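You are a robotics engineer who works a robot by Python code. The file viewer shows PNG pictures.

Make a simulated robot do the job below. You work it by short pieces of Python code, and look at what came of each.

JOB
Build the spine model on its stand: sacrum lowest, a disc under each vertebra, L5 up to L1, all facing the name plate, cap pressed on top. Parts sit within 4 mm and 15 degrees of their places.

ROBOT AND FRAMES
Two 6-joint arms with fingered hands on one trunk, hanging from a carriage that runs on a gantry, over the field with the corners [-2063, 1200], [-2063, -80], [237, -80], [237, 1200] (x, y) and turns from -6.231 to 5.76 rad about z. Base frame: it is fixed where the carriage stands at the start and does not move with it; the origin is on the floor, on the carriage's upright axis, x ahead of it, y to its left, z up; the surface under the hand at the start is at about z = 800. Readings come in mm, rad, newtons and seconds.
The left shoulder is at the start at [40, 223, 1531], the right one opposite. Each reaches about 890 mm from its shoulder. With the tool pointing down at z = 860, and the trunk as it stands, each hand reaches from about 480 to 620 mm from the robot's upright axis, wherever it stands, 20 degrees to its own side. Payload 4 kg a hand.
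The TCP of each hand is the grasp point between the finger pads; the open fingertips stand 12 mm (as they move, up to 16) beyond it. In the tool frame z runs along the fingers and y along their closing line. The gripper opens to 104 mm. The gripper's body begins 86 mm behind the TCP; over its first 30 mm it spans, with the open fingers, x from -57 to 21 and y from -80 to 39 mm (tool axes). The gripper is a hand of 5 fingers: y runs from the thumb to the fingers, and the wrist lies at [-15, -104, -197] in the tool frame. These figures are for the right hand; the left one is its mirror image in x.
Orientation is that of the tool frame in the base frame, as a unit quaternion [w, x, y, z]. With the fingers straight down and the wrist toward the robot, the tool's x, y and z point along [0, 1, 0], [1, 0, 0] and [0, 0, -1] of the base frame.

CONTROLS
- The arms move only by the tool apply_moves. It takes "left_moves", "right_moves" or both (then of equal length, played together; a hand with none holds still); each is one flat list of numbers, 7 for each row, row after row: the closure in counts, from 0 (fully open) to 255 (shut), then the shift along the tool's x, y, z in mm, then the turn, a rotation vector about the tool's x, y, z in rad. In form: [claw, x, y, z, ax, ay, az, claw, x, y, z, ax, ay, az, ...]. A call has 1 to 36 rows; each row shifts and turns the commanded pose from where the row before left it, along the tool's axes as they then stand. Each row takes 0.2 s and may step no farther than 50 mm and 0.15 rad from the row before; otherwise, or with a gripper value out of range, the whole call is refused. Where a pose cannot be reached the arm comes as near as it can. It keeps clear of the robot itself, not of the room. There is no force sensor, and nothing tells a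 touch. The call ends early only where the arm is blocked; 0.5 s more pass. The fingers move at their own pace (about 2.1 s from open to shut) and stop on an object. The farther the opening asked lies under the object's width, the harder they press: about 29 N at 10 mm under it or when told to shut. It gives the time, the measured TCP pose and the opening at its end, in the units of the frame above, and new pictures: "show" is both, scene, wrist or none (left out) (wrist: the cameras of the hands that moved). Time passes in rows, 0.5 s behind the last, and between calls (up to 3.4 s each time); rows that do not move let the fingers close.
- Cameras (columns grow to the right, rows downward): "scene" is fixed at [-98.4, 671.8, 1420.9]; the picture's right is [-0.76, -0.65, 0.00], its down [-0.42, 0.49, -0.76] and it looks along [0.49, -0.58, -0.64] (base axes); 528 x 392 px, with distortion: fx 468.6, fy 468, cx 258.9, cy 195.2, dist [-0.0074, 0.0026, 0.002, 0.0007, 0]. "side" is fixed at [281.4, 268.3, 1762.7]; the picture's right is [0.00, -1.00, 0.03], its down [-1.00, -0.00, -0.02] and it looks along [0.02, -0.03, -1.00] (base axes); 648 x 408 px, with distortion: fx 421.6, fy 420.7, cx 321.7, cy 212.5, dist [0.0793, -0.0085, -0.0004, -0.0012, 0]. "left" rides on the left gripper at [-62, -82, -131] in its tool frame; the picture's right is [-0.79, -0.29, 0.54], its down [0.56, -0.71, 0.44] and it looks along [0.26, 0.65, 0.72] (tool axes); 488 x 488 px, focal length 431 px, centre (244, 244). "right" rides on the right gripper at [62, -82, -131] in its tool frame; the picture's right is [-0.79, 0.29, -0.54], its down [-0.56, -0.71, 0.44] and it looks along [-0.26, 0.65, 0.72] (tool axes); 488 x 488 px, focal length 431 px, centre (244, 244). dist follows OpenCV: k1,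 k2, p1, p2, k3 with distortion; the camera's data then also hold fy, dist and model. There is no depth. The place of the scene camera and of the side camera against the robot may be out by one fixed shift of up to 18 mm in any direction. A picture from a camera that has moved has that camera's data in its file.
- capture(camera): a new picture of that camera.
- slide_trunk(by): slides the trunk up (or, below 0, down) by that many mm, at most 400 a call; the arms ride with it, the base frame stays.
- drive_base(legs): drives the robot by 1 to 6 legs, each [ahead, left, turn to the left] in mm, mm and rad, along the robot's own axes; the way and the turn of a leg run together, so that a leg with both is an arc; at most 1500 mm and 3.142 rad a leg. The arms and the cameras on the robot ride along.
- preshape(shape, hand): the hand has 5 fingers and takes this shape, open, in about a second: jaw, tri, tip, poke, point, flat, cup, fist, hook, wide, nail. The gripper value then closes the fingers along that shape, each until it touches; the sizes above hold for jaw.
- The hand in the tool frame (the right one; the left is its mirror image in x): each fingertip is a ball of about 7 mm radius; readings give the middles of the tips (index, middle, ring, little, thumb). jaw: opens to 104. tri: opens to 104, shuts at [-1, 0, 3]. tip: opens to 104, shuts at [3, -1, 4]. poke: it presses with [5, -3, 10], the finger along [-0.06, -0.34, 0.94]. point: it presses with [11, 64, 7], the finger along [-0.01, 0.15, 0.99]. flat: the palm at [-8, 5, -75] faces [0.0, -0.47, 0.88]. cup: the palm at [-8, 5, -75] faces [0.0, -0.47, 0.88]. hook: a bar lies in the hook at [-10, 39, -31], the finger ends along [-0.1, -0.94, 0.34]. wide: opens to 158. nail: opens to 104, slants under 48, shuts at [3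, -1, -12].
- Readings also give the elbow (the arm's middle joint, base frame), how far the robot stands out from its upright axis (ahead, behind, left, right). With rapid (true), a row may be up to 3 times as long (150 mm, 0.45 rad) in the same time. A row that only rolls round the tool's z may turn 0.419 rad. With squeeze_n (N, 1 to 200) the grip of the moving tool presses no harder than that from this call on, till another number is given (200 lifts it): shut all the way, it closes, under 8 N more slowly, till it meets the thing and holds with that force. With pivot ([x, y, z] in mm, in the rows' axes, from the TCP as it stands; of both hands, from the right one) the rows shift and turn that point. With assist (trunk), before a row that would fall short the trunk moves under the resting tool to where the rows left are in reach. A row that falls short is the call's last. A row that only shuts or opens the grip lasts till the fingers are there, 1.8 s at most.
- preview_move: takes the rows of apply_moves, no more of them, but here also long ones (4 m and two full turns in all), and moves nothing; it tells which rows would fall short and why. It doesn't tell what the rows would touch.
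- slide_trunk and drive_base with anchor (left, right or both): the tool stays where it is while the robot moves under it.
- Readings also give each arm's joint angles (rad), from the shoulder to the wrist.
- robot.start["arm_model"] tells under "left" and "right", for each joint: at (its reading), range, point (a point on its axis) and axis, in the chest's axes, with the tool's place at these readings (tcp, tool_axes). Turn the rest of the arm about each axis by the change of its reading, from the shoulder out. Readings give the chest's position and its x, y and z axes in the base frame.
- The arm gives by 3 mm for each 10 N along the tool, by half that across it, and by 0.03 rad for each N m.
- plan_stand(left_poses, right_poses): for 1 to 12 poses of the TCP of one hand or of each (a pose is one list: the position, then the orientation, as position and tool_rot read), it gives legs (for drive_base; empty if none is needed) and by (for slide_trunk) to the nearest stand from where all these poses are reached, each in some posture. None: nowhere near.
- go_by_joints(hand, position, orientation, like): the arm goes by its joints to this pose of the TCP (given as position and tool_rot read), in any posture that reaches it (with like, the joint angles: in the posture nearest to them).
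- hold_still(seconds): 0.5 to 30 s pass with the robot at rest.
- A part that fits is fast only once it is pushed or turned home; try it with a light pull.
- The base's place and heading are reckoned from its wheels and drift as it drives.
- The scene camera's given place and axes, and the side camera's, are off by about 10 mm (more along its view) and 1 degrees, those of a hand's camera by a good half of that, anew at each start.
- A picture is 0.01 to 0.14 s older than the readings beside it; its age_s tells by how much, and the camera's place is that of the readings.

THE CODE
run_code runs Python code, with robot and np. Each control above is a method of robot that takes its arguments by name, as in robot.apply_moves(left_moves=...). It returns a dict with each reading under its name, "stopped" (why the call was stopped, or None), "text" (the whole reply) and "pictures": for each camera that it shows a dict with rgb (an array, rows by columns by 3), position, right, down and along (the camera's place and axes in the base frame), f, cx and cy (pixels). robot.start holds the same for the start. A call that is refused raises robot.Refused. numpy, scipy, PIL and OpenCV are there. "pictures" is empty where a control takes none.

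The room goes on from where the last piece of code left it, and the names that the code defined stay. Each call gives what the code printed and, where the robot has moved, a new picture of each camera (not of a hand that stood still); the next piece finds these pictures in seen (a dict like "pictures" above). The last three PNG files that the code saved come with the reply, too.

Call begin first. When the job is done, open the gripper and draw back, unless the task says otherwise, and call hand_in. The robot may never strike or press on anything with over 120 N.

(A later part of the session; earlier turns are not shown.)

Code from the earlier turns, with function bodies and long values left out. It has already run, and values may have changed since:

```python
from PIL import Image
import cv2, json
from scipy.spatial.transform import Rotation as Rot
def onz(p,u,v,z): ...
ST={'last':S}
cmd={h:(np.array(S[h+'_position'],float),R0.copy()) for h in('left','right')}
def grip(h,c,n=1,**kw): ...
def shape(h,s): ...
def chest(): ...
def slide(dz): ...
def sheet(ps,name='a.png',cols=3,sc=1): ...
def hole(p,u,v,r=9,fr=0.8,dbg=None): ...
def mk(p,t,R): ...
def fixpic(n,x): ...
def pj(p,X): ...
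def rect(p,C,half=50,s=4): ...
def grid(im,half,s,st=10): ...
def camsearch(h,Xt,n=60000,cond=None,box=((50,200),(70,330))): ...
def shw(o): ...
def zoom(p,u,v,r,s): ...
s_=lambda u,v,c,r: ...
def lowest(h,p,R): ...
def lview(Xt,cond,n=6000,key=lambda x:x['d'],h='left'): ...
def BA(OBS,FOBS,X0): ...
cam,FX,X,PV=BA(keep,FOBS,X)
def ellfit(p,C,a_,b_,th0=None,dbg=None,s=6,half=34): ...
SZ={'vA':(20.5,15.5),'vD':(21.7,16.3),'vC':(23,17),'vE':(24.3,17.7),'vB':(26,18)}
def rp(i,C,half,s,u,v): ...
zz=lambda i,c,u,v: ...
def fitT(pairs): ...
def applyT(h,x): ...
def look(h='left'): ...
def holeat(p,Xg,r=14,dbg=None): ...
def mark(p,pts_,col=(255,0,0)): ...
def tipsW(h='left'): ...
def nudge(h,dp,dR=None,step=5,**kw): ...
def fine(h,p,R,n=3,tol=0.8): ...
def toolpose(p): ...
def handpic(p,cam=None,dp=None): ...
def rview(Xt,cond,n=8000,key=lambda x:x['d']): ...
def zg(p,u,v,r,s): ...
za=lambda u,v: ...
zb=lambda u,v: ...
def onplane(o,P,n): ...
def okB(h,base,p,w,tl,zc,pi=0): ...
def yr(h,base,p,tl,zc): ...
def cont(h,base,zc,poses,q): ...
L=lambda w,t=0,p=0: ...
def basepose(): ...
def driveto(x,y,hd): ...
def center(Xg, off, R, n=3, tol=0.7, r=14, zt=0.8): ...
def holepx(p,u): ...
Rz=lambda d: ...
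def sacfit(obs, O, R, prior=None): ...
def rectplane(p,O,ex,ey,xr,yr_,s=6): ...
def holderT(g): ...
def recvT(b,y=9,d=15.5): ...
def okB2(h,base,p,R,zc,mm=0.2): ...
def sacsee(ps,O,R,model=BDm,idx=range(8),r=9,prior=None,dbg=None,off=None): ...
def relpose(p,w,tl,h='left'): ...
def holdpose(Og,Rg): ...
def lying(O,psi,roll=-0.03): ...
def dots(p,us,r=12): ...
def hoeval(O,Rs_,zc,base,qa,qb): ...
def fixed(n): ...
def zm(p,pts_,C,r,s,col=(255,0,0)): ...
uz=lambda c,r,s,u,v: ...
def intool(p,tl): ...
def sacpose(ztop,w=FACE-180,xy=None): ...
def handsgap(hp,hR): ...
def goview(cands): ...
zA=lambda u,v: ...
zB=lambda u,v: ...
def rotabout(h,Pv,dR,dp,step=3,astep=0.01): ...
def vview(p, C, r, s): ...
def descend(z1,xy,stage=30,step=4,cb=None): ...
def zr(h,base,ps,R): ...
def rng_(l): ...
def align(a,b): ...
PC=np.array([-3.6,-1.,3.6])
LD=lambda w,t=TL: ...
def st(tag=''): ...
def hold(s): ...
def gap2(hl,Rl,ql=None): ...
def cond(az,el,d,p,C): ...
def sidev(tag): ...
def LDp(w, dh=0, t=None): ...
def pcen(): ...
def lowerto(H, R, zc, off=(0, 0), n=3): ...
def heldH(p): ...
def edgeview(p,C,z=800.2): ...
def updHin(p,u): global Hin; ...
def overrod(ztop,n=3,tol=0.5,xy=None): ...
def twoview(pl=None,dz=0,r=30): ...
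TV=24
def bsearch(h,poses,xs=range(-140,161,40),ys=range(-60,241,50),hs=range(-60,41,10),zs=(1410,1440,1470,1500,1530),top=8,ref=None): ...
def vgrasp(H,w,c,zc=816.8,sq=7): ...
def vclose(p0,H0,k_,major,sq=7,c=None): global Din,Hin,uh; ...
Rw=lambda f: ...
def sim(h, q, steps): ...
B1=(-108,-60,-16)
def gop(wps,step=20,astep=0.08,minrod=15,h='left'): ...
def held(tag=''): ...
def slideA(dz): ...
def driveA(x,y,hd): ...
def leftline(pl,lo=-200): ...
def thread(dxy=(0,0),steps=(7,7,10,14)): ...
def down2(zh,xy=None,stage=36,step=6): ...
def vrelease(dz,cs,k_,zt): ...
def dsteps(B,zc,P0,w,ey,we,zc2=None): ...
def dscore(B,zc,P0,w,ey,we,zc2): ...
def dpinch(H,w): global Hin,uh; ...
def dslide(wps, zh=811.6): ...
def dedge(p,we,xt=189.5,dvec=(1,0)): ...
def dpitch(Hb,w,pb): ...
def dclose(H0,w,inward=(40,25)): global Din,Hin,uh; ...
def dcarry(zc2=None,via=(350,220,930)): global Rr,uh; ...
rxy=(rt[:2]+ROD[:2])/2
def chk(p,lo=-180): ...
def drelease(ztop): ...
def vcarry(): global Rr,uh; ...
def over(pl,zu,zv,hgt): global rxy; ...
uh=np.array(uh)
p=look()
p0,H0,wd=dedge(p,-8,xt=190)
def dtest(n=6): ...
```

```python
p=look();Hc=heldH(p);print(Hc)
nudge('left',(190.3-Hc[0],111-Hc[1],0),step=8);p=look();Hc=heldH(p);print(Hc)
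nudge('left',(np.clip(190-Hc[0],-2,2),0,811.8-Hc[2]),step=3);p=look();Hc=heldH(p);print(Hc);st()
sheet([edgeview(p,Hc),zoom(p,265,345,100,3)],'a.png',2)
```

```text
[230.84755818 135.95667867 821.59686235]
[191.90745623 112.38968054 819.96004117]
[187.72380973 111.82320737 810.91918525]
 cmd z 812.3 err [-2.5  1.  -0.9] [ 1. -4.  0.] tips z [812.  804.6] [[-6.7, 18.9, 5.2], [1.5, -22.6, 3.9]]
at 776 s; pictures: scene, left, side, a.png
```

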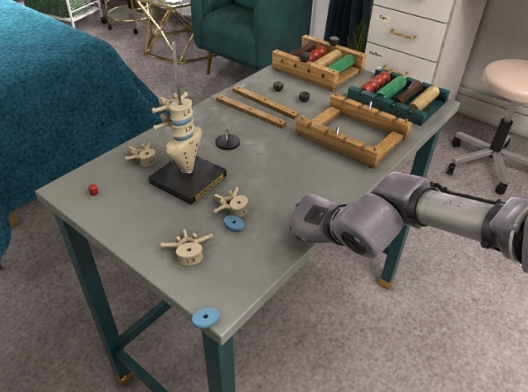

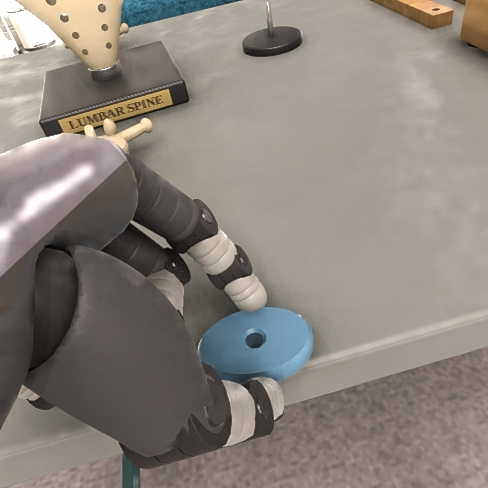

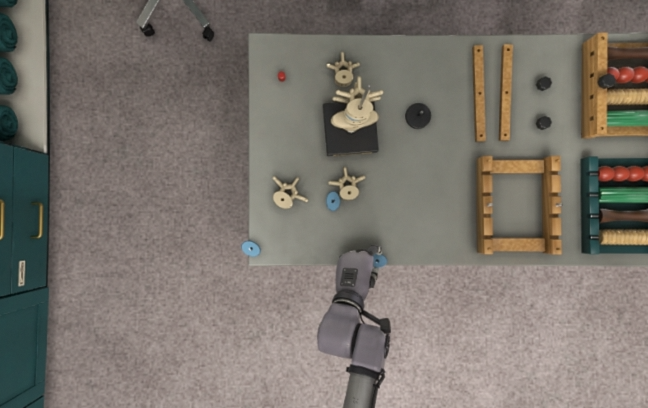

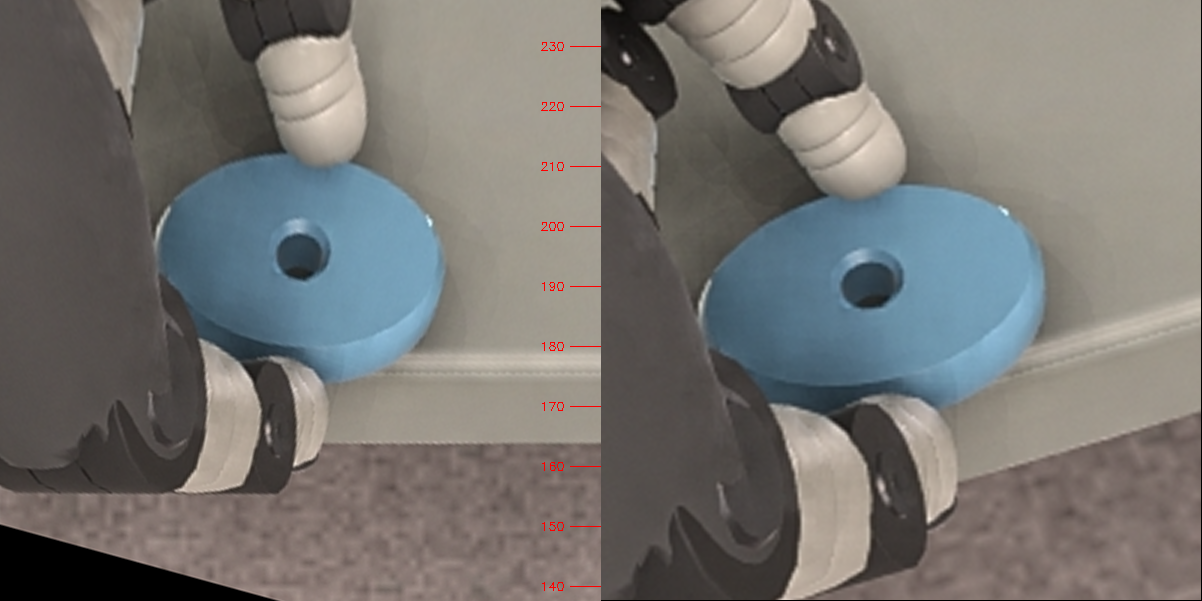

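```python
nudge('left',(1.2,0,-2),step=2);grip('left',185,2);grip('left',155,2)
pb=look();Hb,ub=holeat(pb,np.r_[heldH(pb)[:2],809.4]);e=ellfit(pb,Hb,21.8,15.3,86);print(Hb,e)
DH=-5.5
def dpitch(Hb,w,pb,zc=805.7):
    R=LDp(w,DH);off=cmd['left'][0]-toolpose(pb)[0];lat=Rz(w)@[0,1,0.];fw=Rz(w)@[1,0,0.]
    o=lat*0.2+fw*1.0
    T=np.r_[Hb[:2],zc+1.5]+o-R@PC+off*[1,1,0.7]
    gop([(T,R)],step=3,astep=0.04)
    p0,H0=center(Hb,np.r_[o[:2],zc-Hb[2]]-R@PC,R,n=2,zt=0.6,tol=1.0);H0,u0=holeat(p0,H0);t,Rt=toolpose(p0)
    print('pitched',H0.round(1),np.round(u0,1),'pinch-hole',(Rz(-w)@(t+Rt@PC-H0)).round(1),tipsW()[[0,4],2].round(1));st()
    sheet([edgeview(pb,Hb),edgeview(p0,Hb,809.4),zoom(p0,265,345,100,3)],'a.png',3);return p0,H0,w
p0,H0,wd=dpitch(Hb,-5,pb)
```

```text
[190.41649988 111.54645928 809.4       ] [191.17206781 111.01735827  82.70854394  44.44066407  30.55710568]
  hole [189.4 112.6 809.4] e [-0.3 -0.  -0.3] rot [0. 1. 4.]
pitched [189.4 112.6 809.4] [256.3 339.8] pinch-hole [ 1.3  0.3 -3.4] [809.  803.5]
 cmd z 809.5 err [-1.2  1.1 -1.4] [-2.  1. -5.] tips z [809.  803.5] [[-8.6, 26.5, 5.4], [0.5, -28.0, 2.7]]
at 780 s; pictures: scene, left, side, a.png
```

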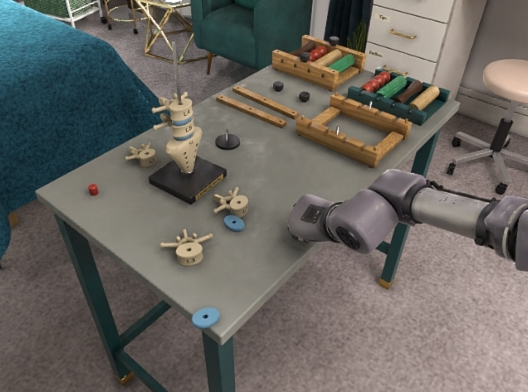

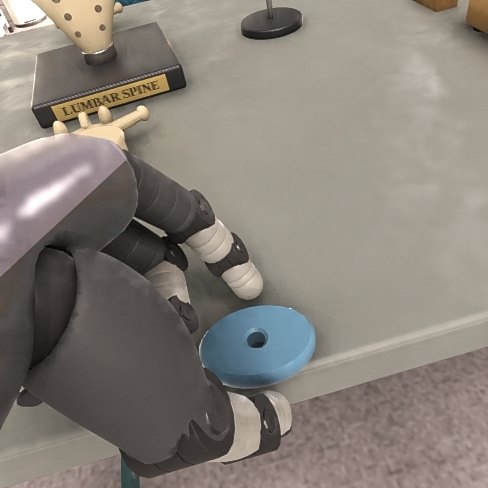

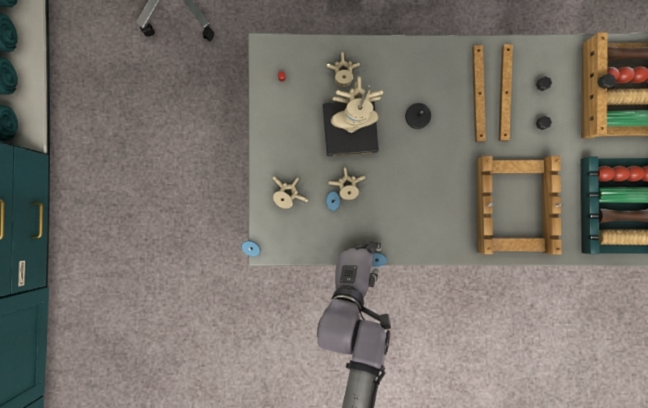

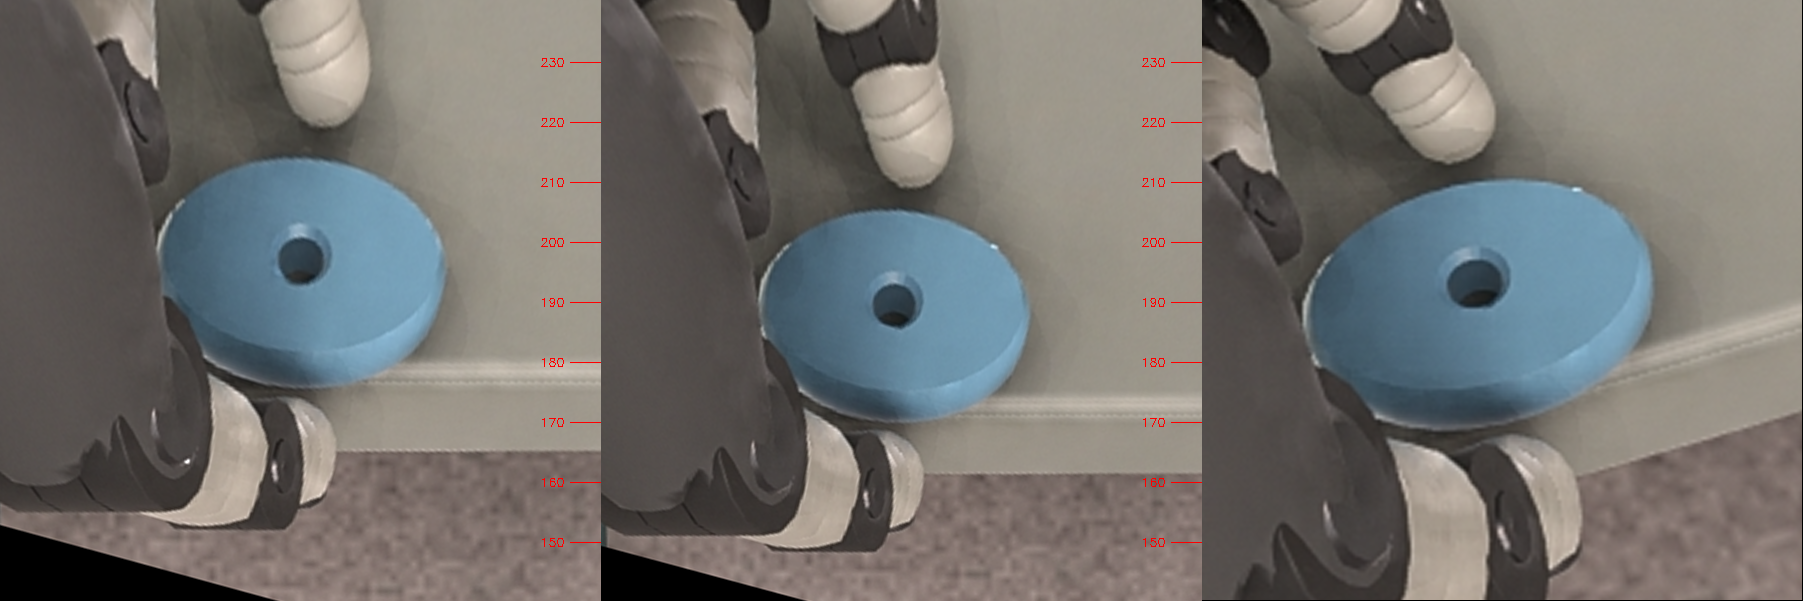

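```python
nudge('left',(0,-0.3,-1.0));st()
dclose(H0,-5.5);Image.open('a.png').save('b.png')
dtest()
```

```text
cmd z 808.5 err [-0.3  0.1 -0.4] [-1. -0. -5.] tips z [809.  803.5] [[-8.6, 26.5, 5.4], [0.5, -28.0, 2.7]]
shut cmd z 808.5 err [-0.4  0.2  0. ] [-1. -0. -5.] tips z [810.  804.1] [[-7.7, 20.8, 3.8], [0.2, -21.1, 3.2]]
[254.8 340.9] [251.5 335.7] [-4.   0.5  0.3] 27.5
[252.3 335.3]
[252.3 335.2] 28.9
 held px [-0.2  0.1] open 28.9
[[-6.5, 22.1, 3.7], [-0.2, -22.3, 3.1]]
at 799 s; pictures: scene, left, side, b.png, a.png
```

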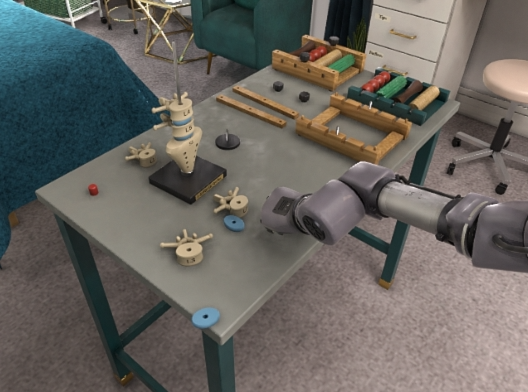

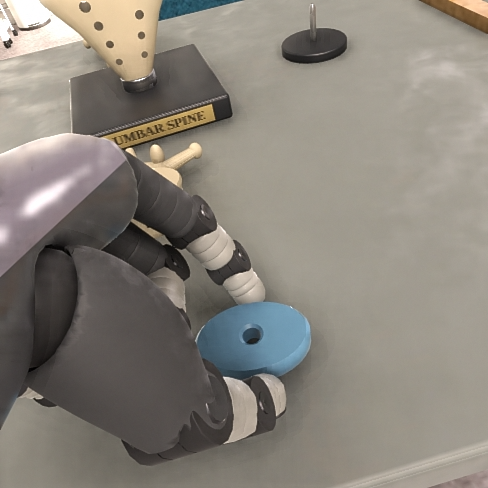

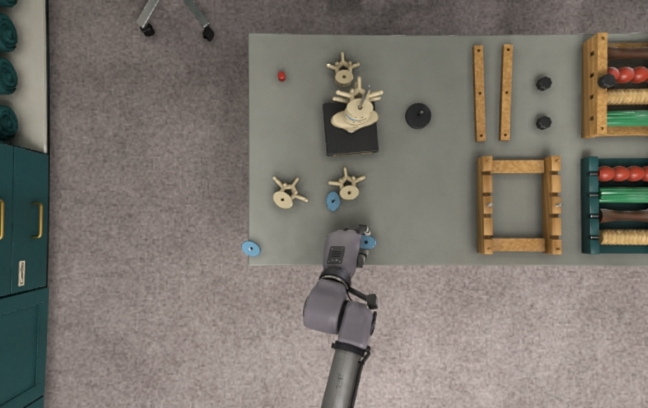

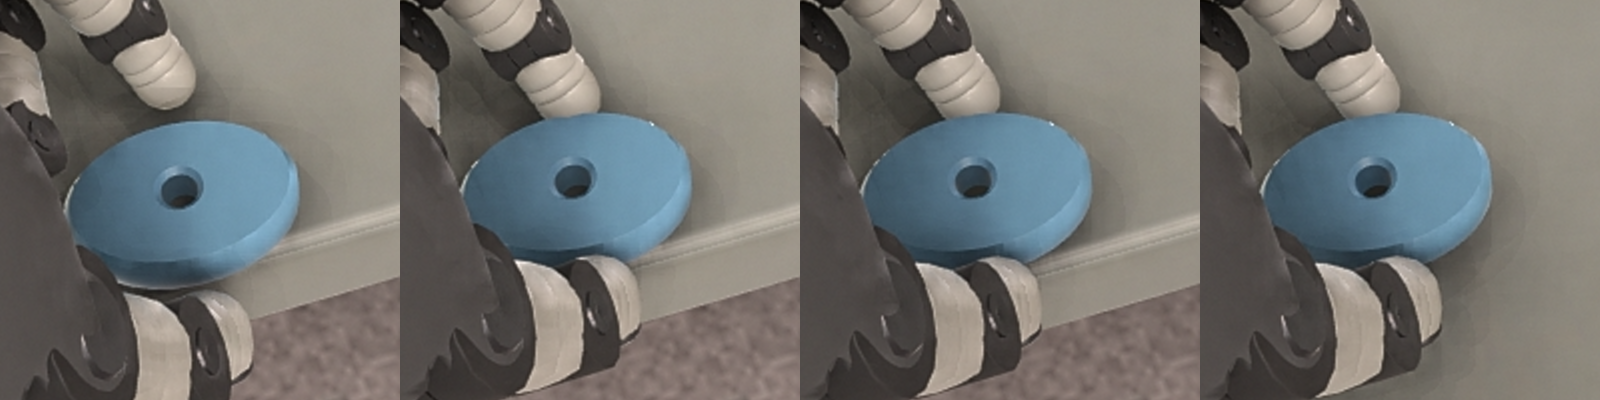

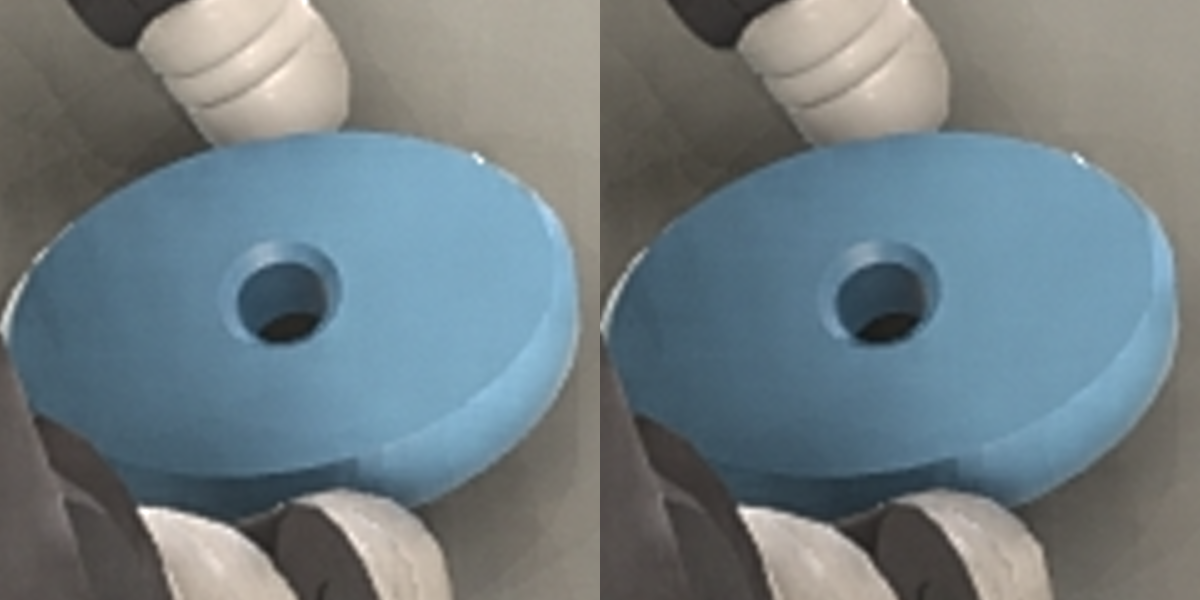

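```python
pl=dcarry(1500)
```

```text
held px [ 0.2 -1.5] open 28.9
trunk [-178.1, -59.7, 1500.9] [-0.2  1.4  0.5] None
 held px [ 0.1 -1.5] open 28.9
 held px [-0.  -0.3] open 28.9
[492.5 207.   92.3  44.1  30.3]
zoom centre [337. 352.] r 25 s 10
at 807 s; pictures: scene, right, left, side, a.png
```

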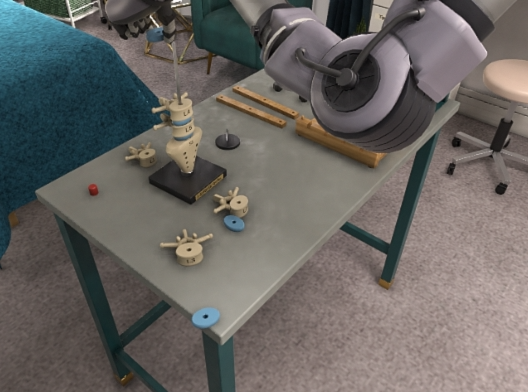

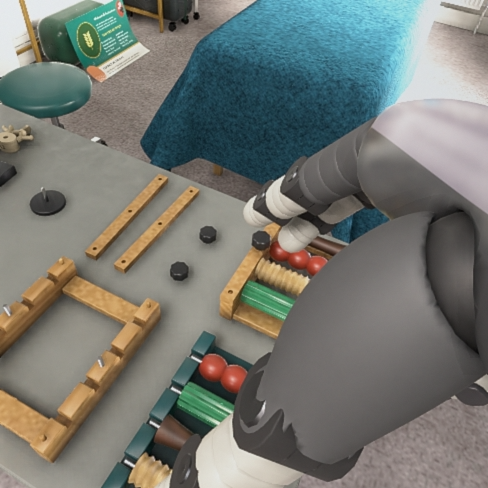

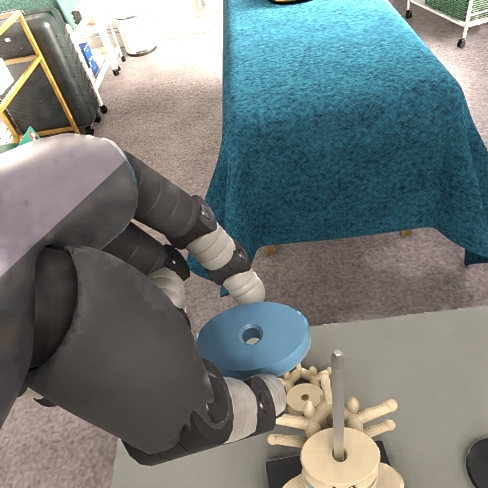

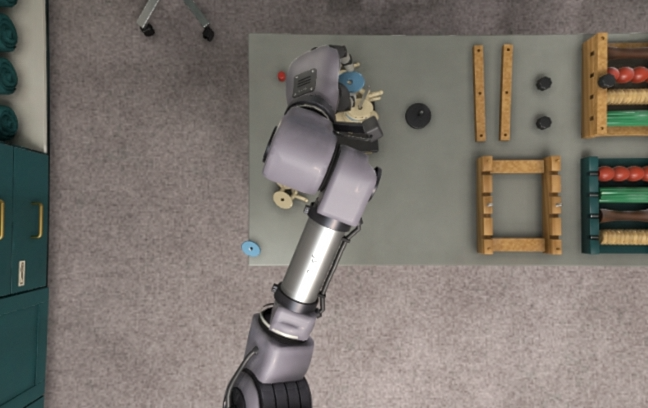

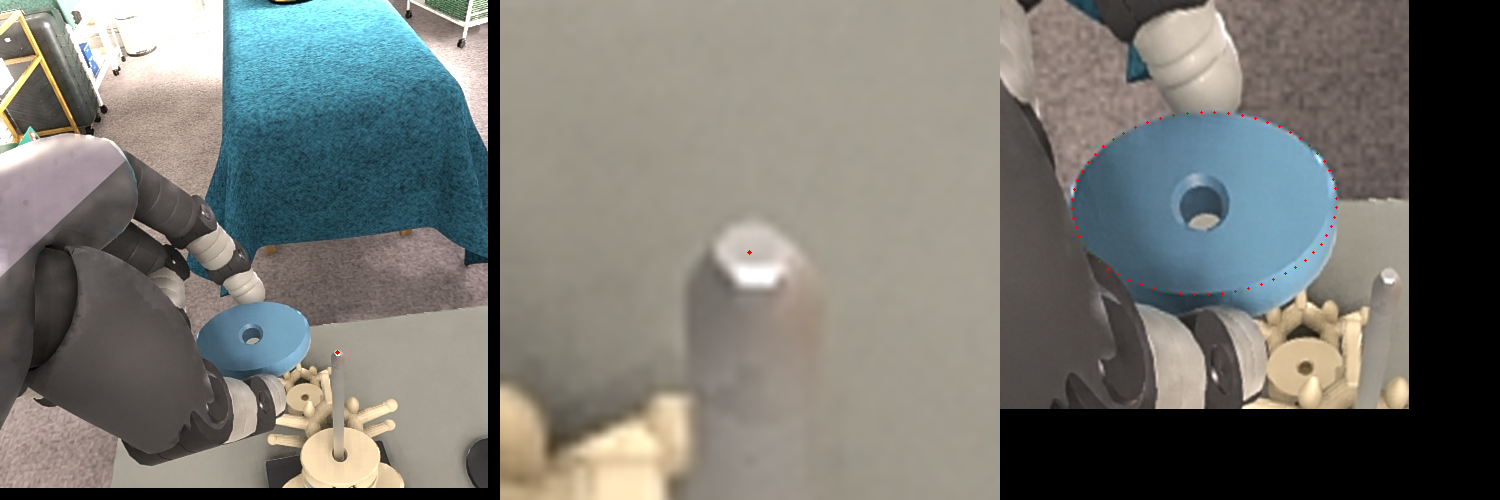

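```python
p=over(pl,252,251,9.4)
```

```text
rod [ 495.7  173.7 1111.3]
  e [ 1.  -0.4 -6.9]
  e [-0.6 -0.2  0.2]
left ex [ 0.17 -0.99  0.  ]
at 809 s; pictures: scene, left, side, a.png
```

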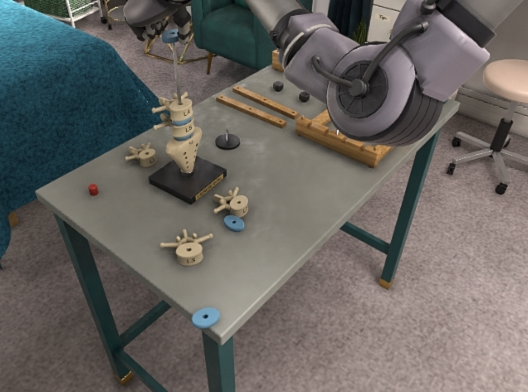

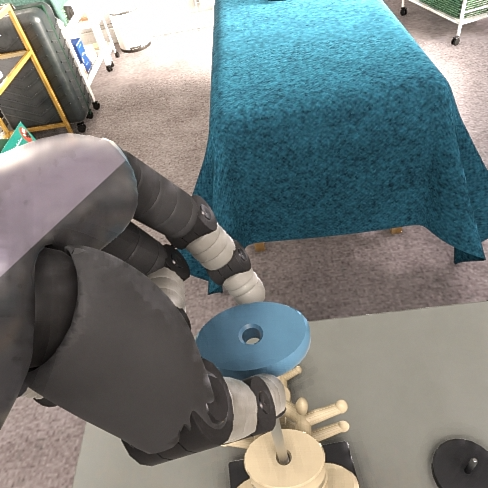

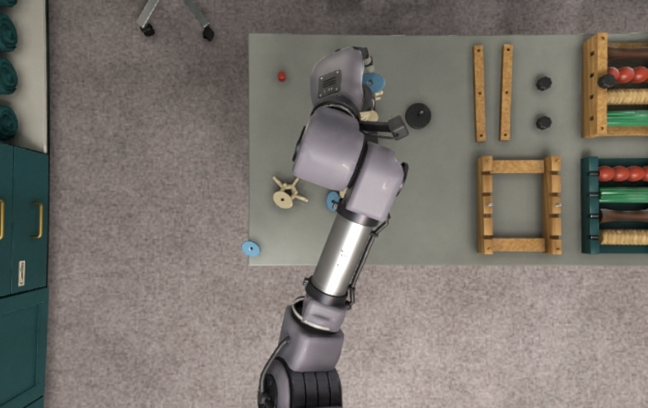

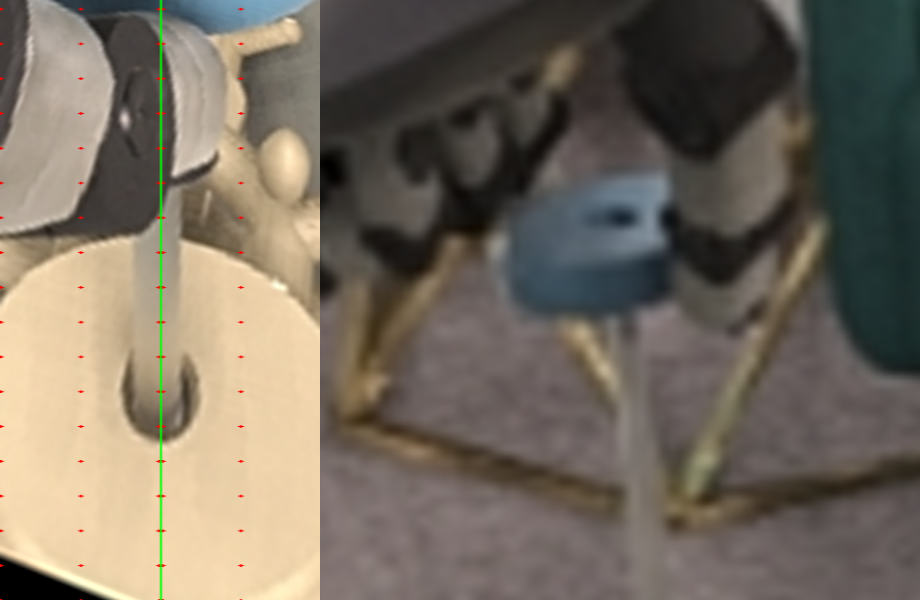

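```python
p=thread((-0.1,0.3),steps=(6,6,10));Image.open('a.png').save('b.png')
if heldH(p)[2]<1106 and ST['last']['left_opening']>25: drelease(986.2)
```

```text
z [ 496.5  173.5 1119. ] lag 0.4 px [ 0.1 -0.8] open 28.9
z [ 496.7  172.4 1112.4] lag -0.9 px [-0.1 -0.1] open 29.1
z [ 495.7  173.7 1104.1] lag 2.0 px [-1.8 -0.7] open 29.1
{'err': 0.0, 'margin': 0.79, 'rod': 25, 'fing': 5, 'tab': 241, 'dq': 0.06, 'sv': 0.329, 'q': array([ 0.17,  0.39,  1.39,  0.45, -0.74,  0.56])} every row is in reach
[[493.9, 177.5, 1065.6], [494.8, 178.2, 1029.1], [494.5, 176.7, 1002.5]]
[ 495.9  173.  1003.6] 29.7
release at [ 495.7  174.4 1000.8]
[495.8 174.   94.9  44.9  30. ]
at 825 s; pictures: scene, left, side, b.png, a.png
```

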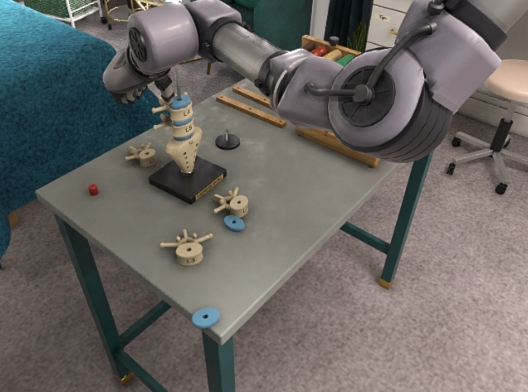

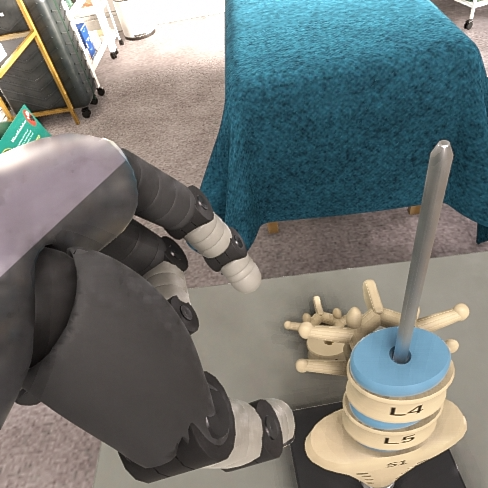

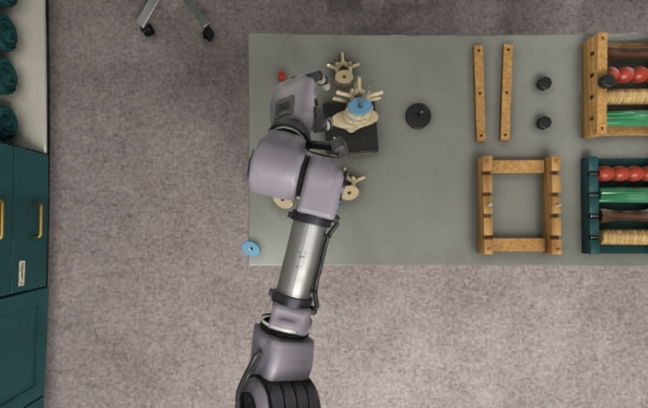

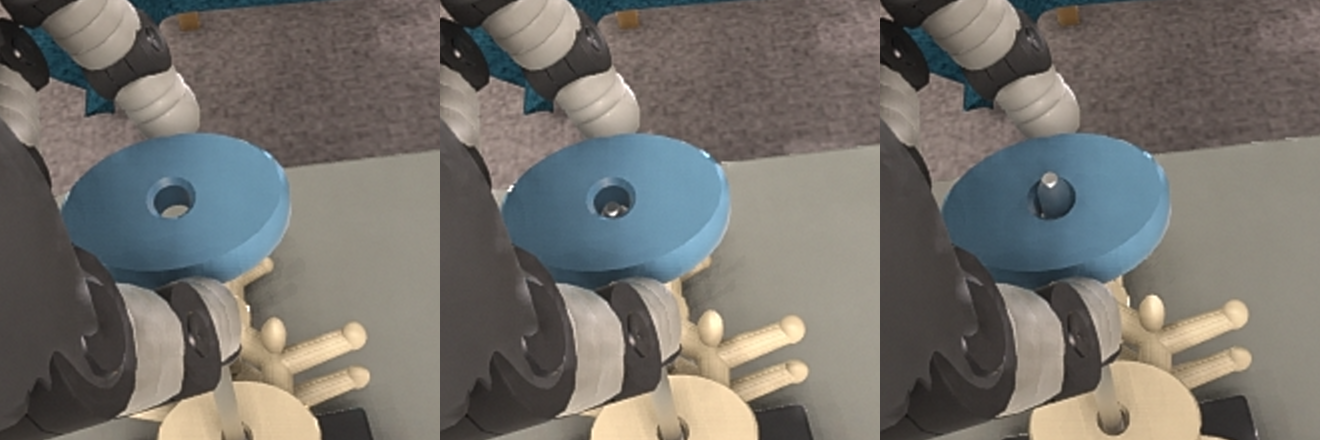

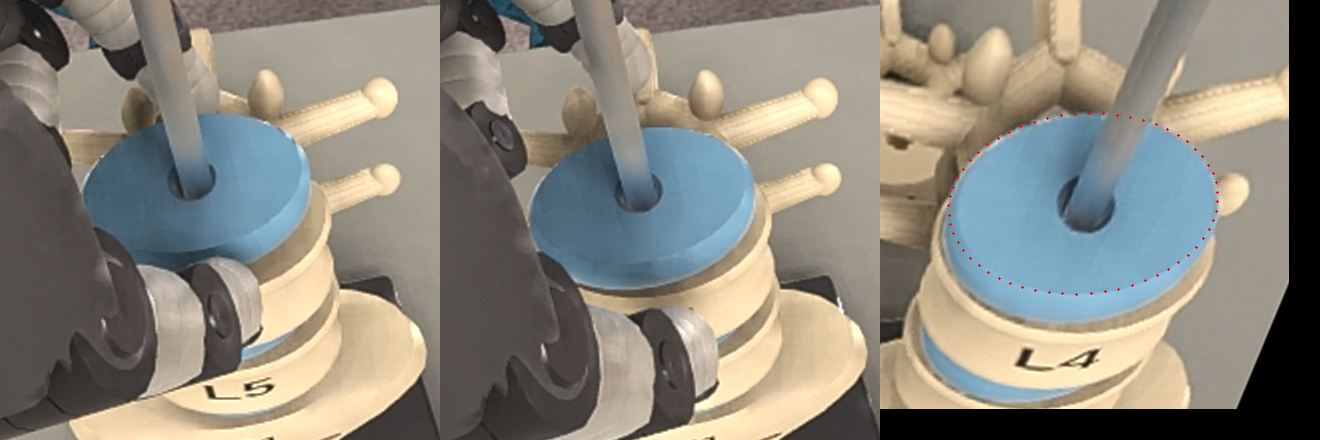

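```python
gop([((440,290,1030),None),((290,320,980),L(40,TV))],step=25,astep=0.1,minrod=30)
shape('left','tri');grip('left',60,1,squeeze_n=7)
driveto(*B1);slide(1440-chest()[0][2])
k_='vC';R=L(54.4,TV);T=X[k_]+[0,0,32]
gop([(T+[0,0,30],R),(T,R)])
p=look();H,u=holeat(p,X[k_]);dbg=[];e=ellfit(p,H,*SZ[k_],54.4,dbg=dbg);print(H,u,e)
Image.fromarray(np.hstack([p['rgb'],cv2.resize(dbg[0],(488,488))])).save('b.png')
assert np.linalg.norm(H-X[k_])<5 and abs(e[2]-54.4)<6
p0,H0=vgrasp(H,(e[2]+54.4)/2,95)
```

```text
[-106.3, -58.1, -0.277] [-107.4, -60.3, 1501.0] None
[-107.4  -60.3  -16. ]
trunk [-107.5, -59.6, 1441.2] [0.5 0.8 3. ] None
[328.76653523 328.12442748 825.48817777] (np.float64(256.8407120687364), np.float64(370.03101060533874)) [328.69427602 328.03202205  55.84612727  47.0888843   33.64748428]
  hole [327.7 329.1 825.5] e [ 0.2  0.4 -3.3] rot [-1.  1.  0.]
  hole [328.  328.2 825.5] e [ 0.   0.1 -0.6] rot [-1. -0. -1.]
  hole [327.4 329.3 825.5] e [-1.4  0.3 -4.6] rot [-2.  1. -1.]
  hole [328.9 329.  825.5] e [ 0.7 -0.5 -0.6] rot [-3.  3. -1.]
pre [327.2 328.3 825.5] [-2.5 -3.  -2.7] [821.3 814.  818.3]
at 838 s; pictures: scene, right, left, side, b.png
```

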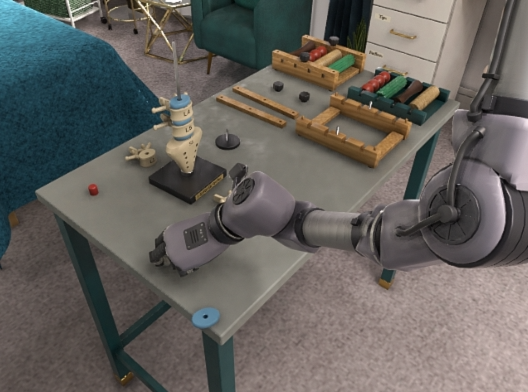

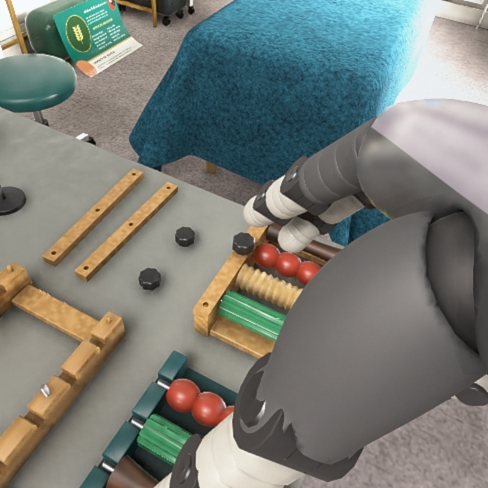

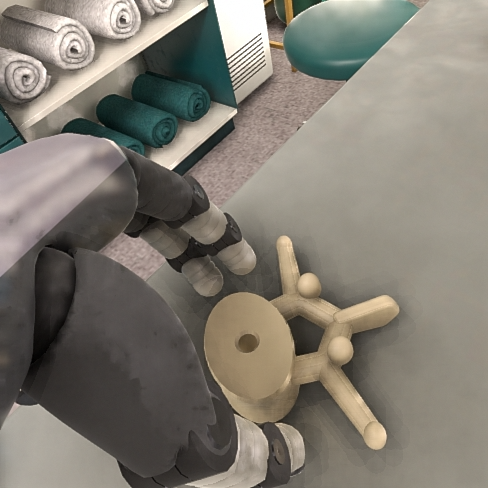

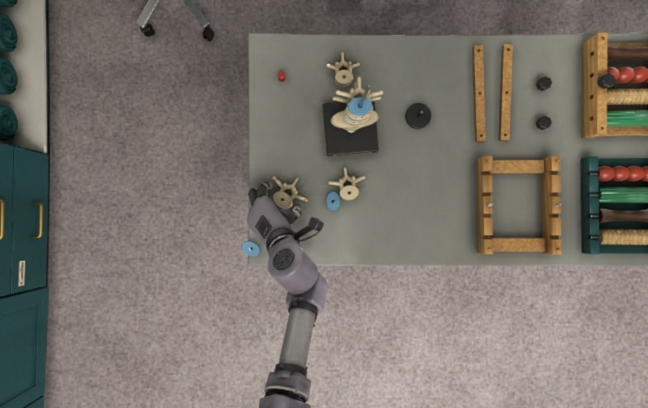

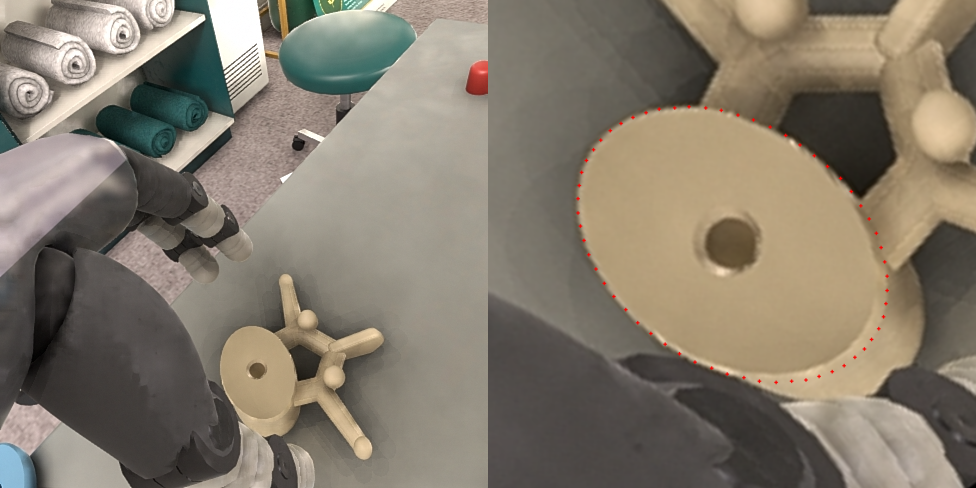

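```python
nudge('left',(0,0,-1.6));p0=look();H0,u0=holeat(p0,H0)
p1,H1,e=vclose(p0,H0,'vC',55.5,c=122);Image.open('a.png').save('b.png')
t1,R1=toolpose(p1);Din=R1.T@Rz(e[2]-90)
assert np.linalg.norm(uh-pj(p1,H1))<3 and ST['last']['left_opening']>33
gop([(cmd['left'][0]+[10,0,50],None),((360,290,950),Rw(150))]);held()
slideA(1531-chest()[0][2]);held()
pl=vcarry()
```

```text
open 40.4 [[-7.3, 26.2, 4.5], [10.1, 26.9, 4.3], [0.7, -29.8, 2.9]]
closed [328.9 331.2 825.5] [329.5 331.3  52.2  45.4  33.4] [240.9 335.3] [-2.5 -0.4 -5.3]
[241.4 336.5] [241.5 335.4] 40.0
 held px [1.3 1.1] open 39.0
trunk [-108.0, -59.9, 1528.4] [-1.6 -1.2  0.8] None
 held px [1.2 0.9] open 39.0
 held px [ 1.6 -2.4] open 39.6
zoom centre [404. 408.] r 25 s 10
at 852 s; pictures: scene, right, left, side, b.png, a.png
```

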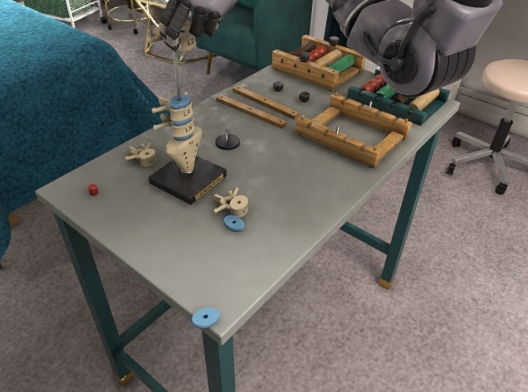

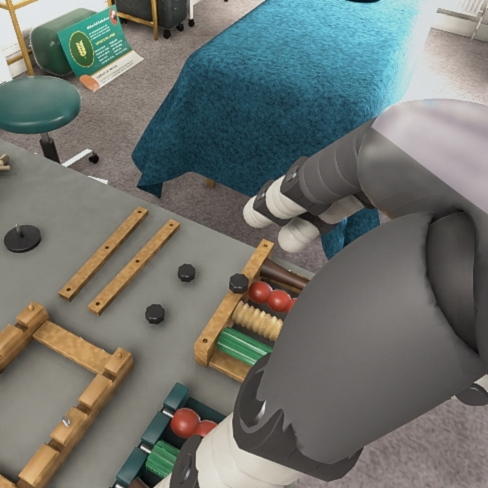

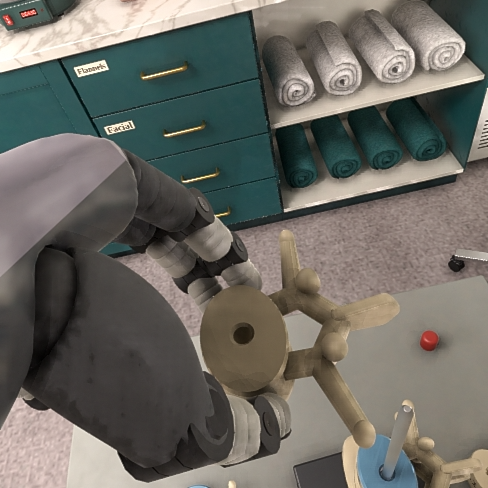

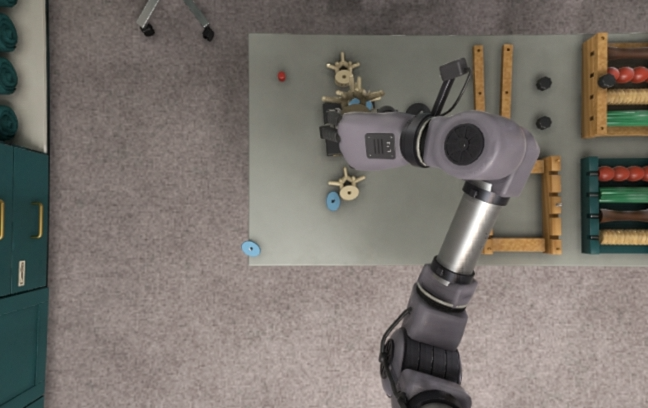

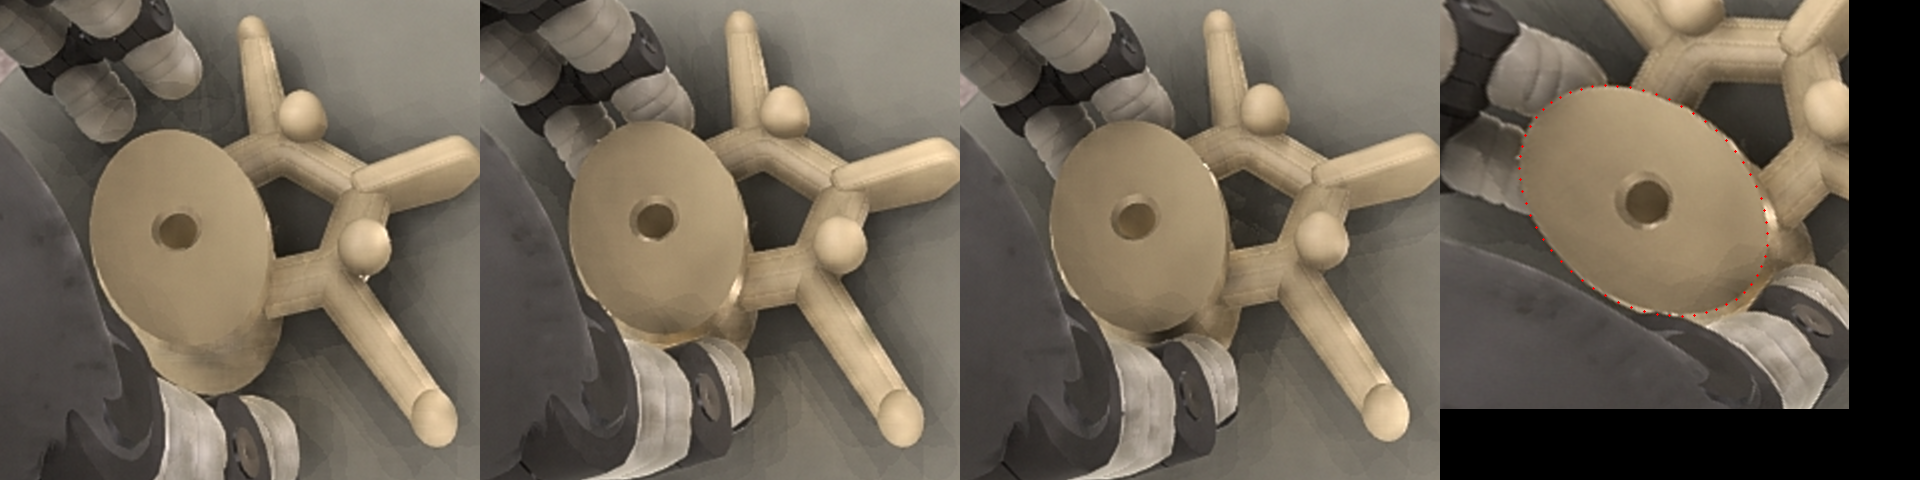

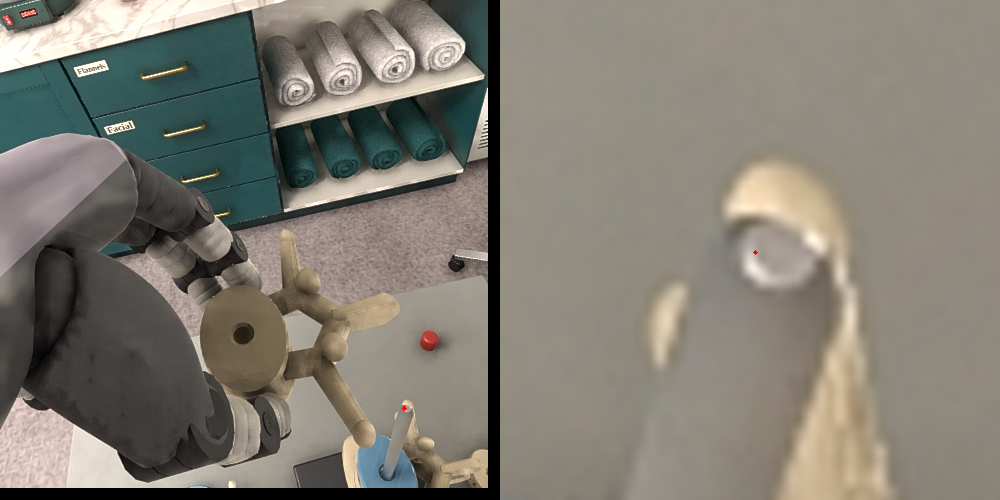

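```python
def yawtips(p,a,b,z):
    A=onz(p,*a,z);B=onz(p,*b,z);d=A-B;return np.degrees(np.arctan2(d[1],d[0])),np.linalg.norm(d)
Hh=heldH(pl);yw=yawtips(pl,(286.5,236.5),(365,433),Hh[2]-4);print(yw,ellfit(pl,Hh,*SZ['vC'],97))
t,Rt=toolpose(pl);Din=Rt.T@Rz(yw[0]-90)@(Rz(-5.1)@Rt@Din)*1.0
print(Rot.from_matrix(Rt@Din).as_euler('xyz',degrees=True))
Din=R1.T@Rz(e[2]-90+(yw[0]-np.degrees(np.arctan2(*(Rt@R1.T@Rz(e[2])@[1,0,0])[[1,0]]))))
print(Rot.from_matrix(Rt@Din).as_euler('xyz',degrees=True))
Rr=Rz(5.1)@Din.T
p=over(pl,277,252,25.5)
```

```text
(np.float64(95.30858244515622), np.float64(88.29467601724294)) [439.31897383 199.73618973  97.18267781  45.66460908  33.4219874 ]
[ 0.17061833 -0.10895659  5.47760324]
[ 0.17054368 -0.10907341  5.30825788]
rod [ 496.5  173.6 1111.3]
  e [ 2.7 -0.2 -3.6]
  e [-0.  -0.3 -0.2]
left ex [ 0.98  0.2  -0.  ]
at 854 s; pictures: scene, left, side, a.png
```

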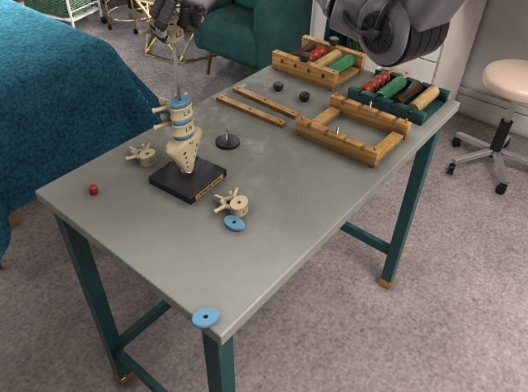

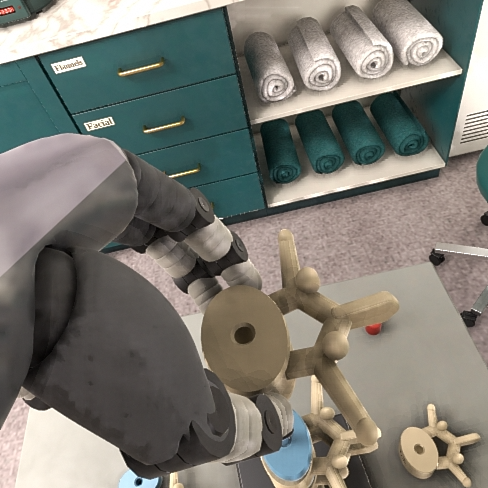

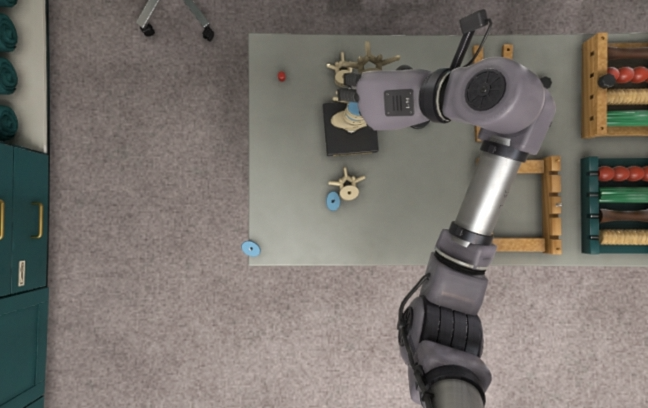

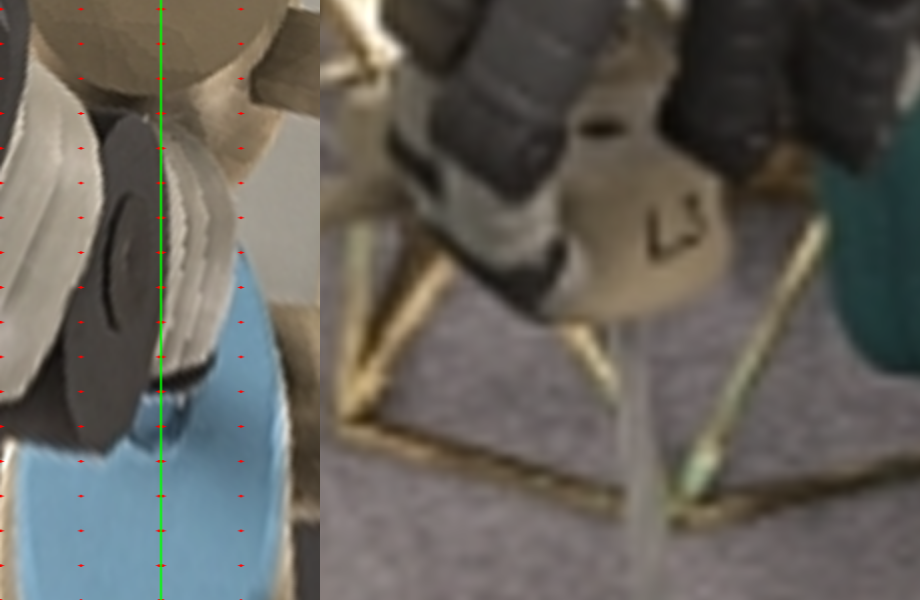

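```python
p=look();uh=updHin(p,uh);e_=np.r_[rxy]-heldH(p)[:2];print(e_)
p=thread(np.clip(e_*0.6,-1,1),steps=(6,7,10,14))
```

```text
[-0.56201829  0.09683173]
z [ 497.1  173.3 1134.2] lag -0.5 px [0. 0.] open 39.1
z [ 495.8  172.4 1128.1] lag 0.1 px [-0.1 -0. ] open 39.1
z [ 496.7  172.5 1117.2] lag -0.3 px [-0. -0.] open 38.7
z [ 497.   172.4 1103.7] lag -0.5 px [-3.3  0.2] open 39.4
at 859 s; pictures: scene, left, side, a.png
```

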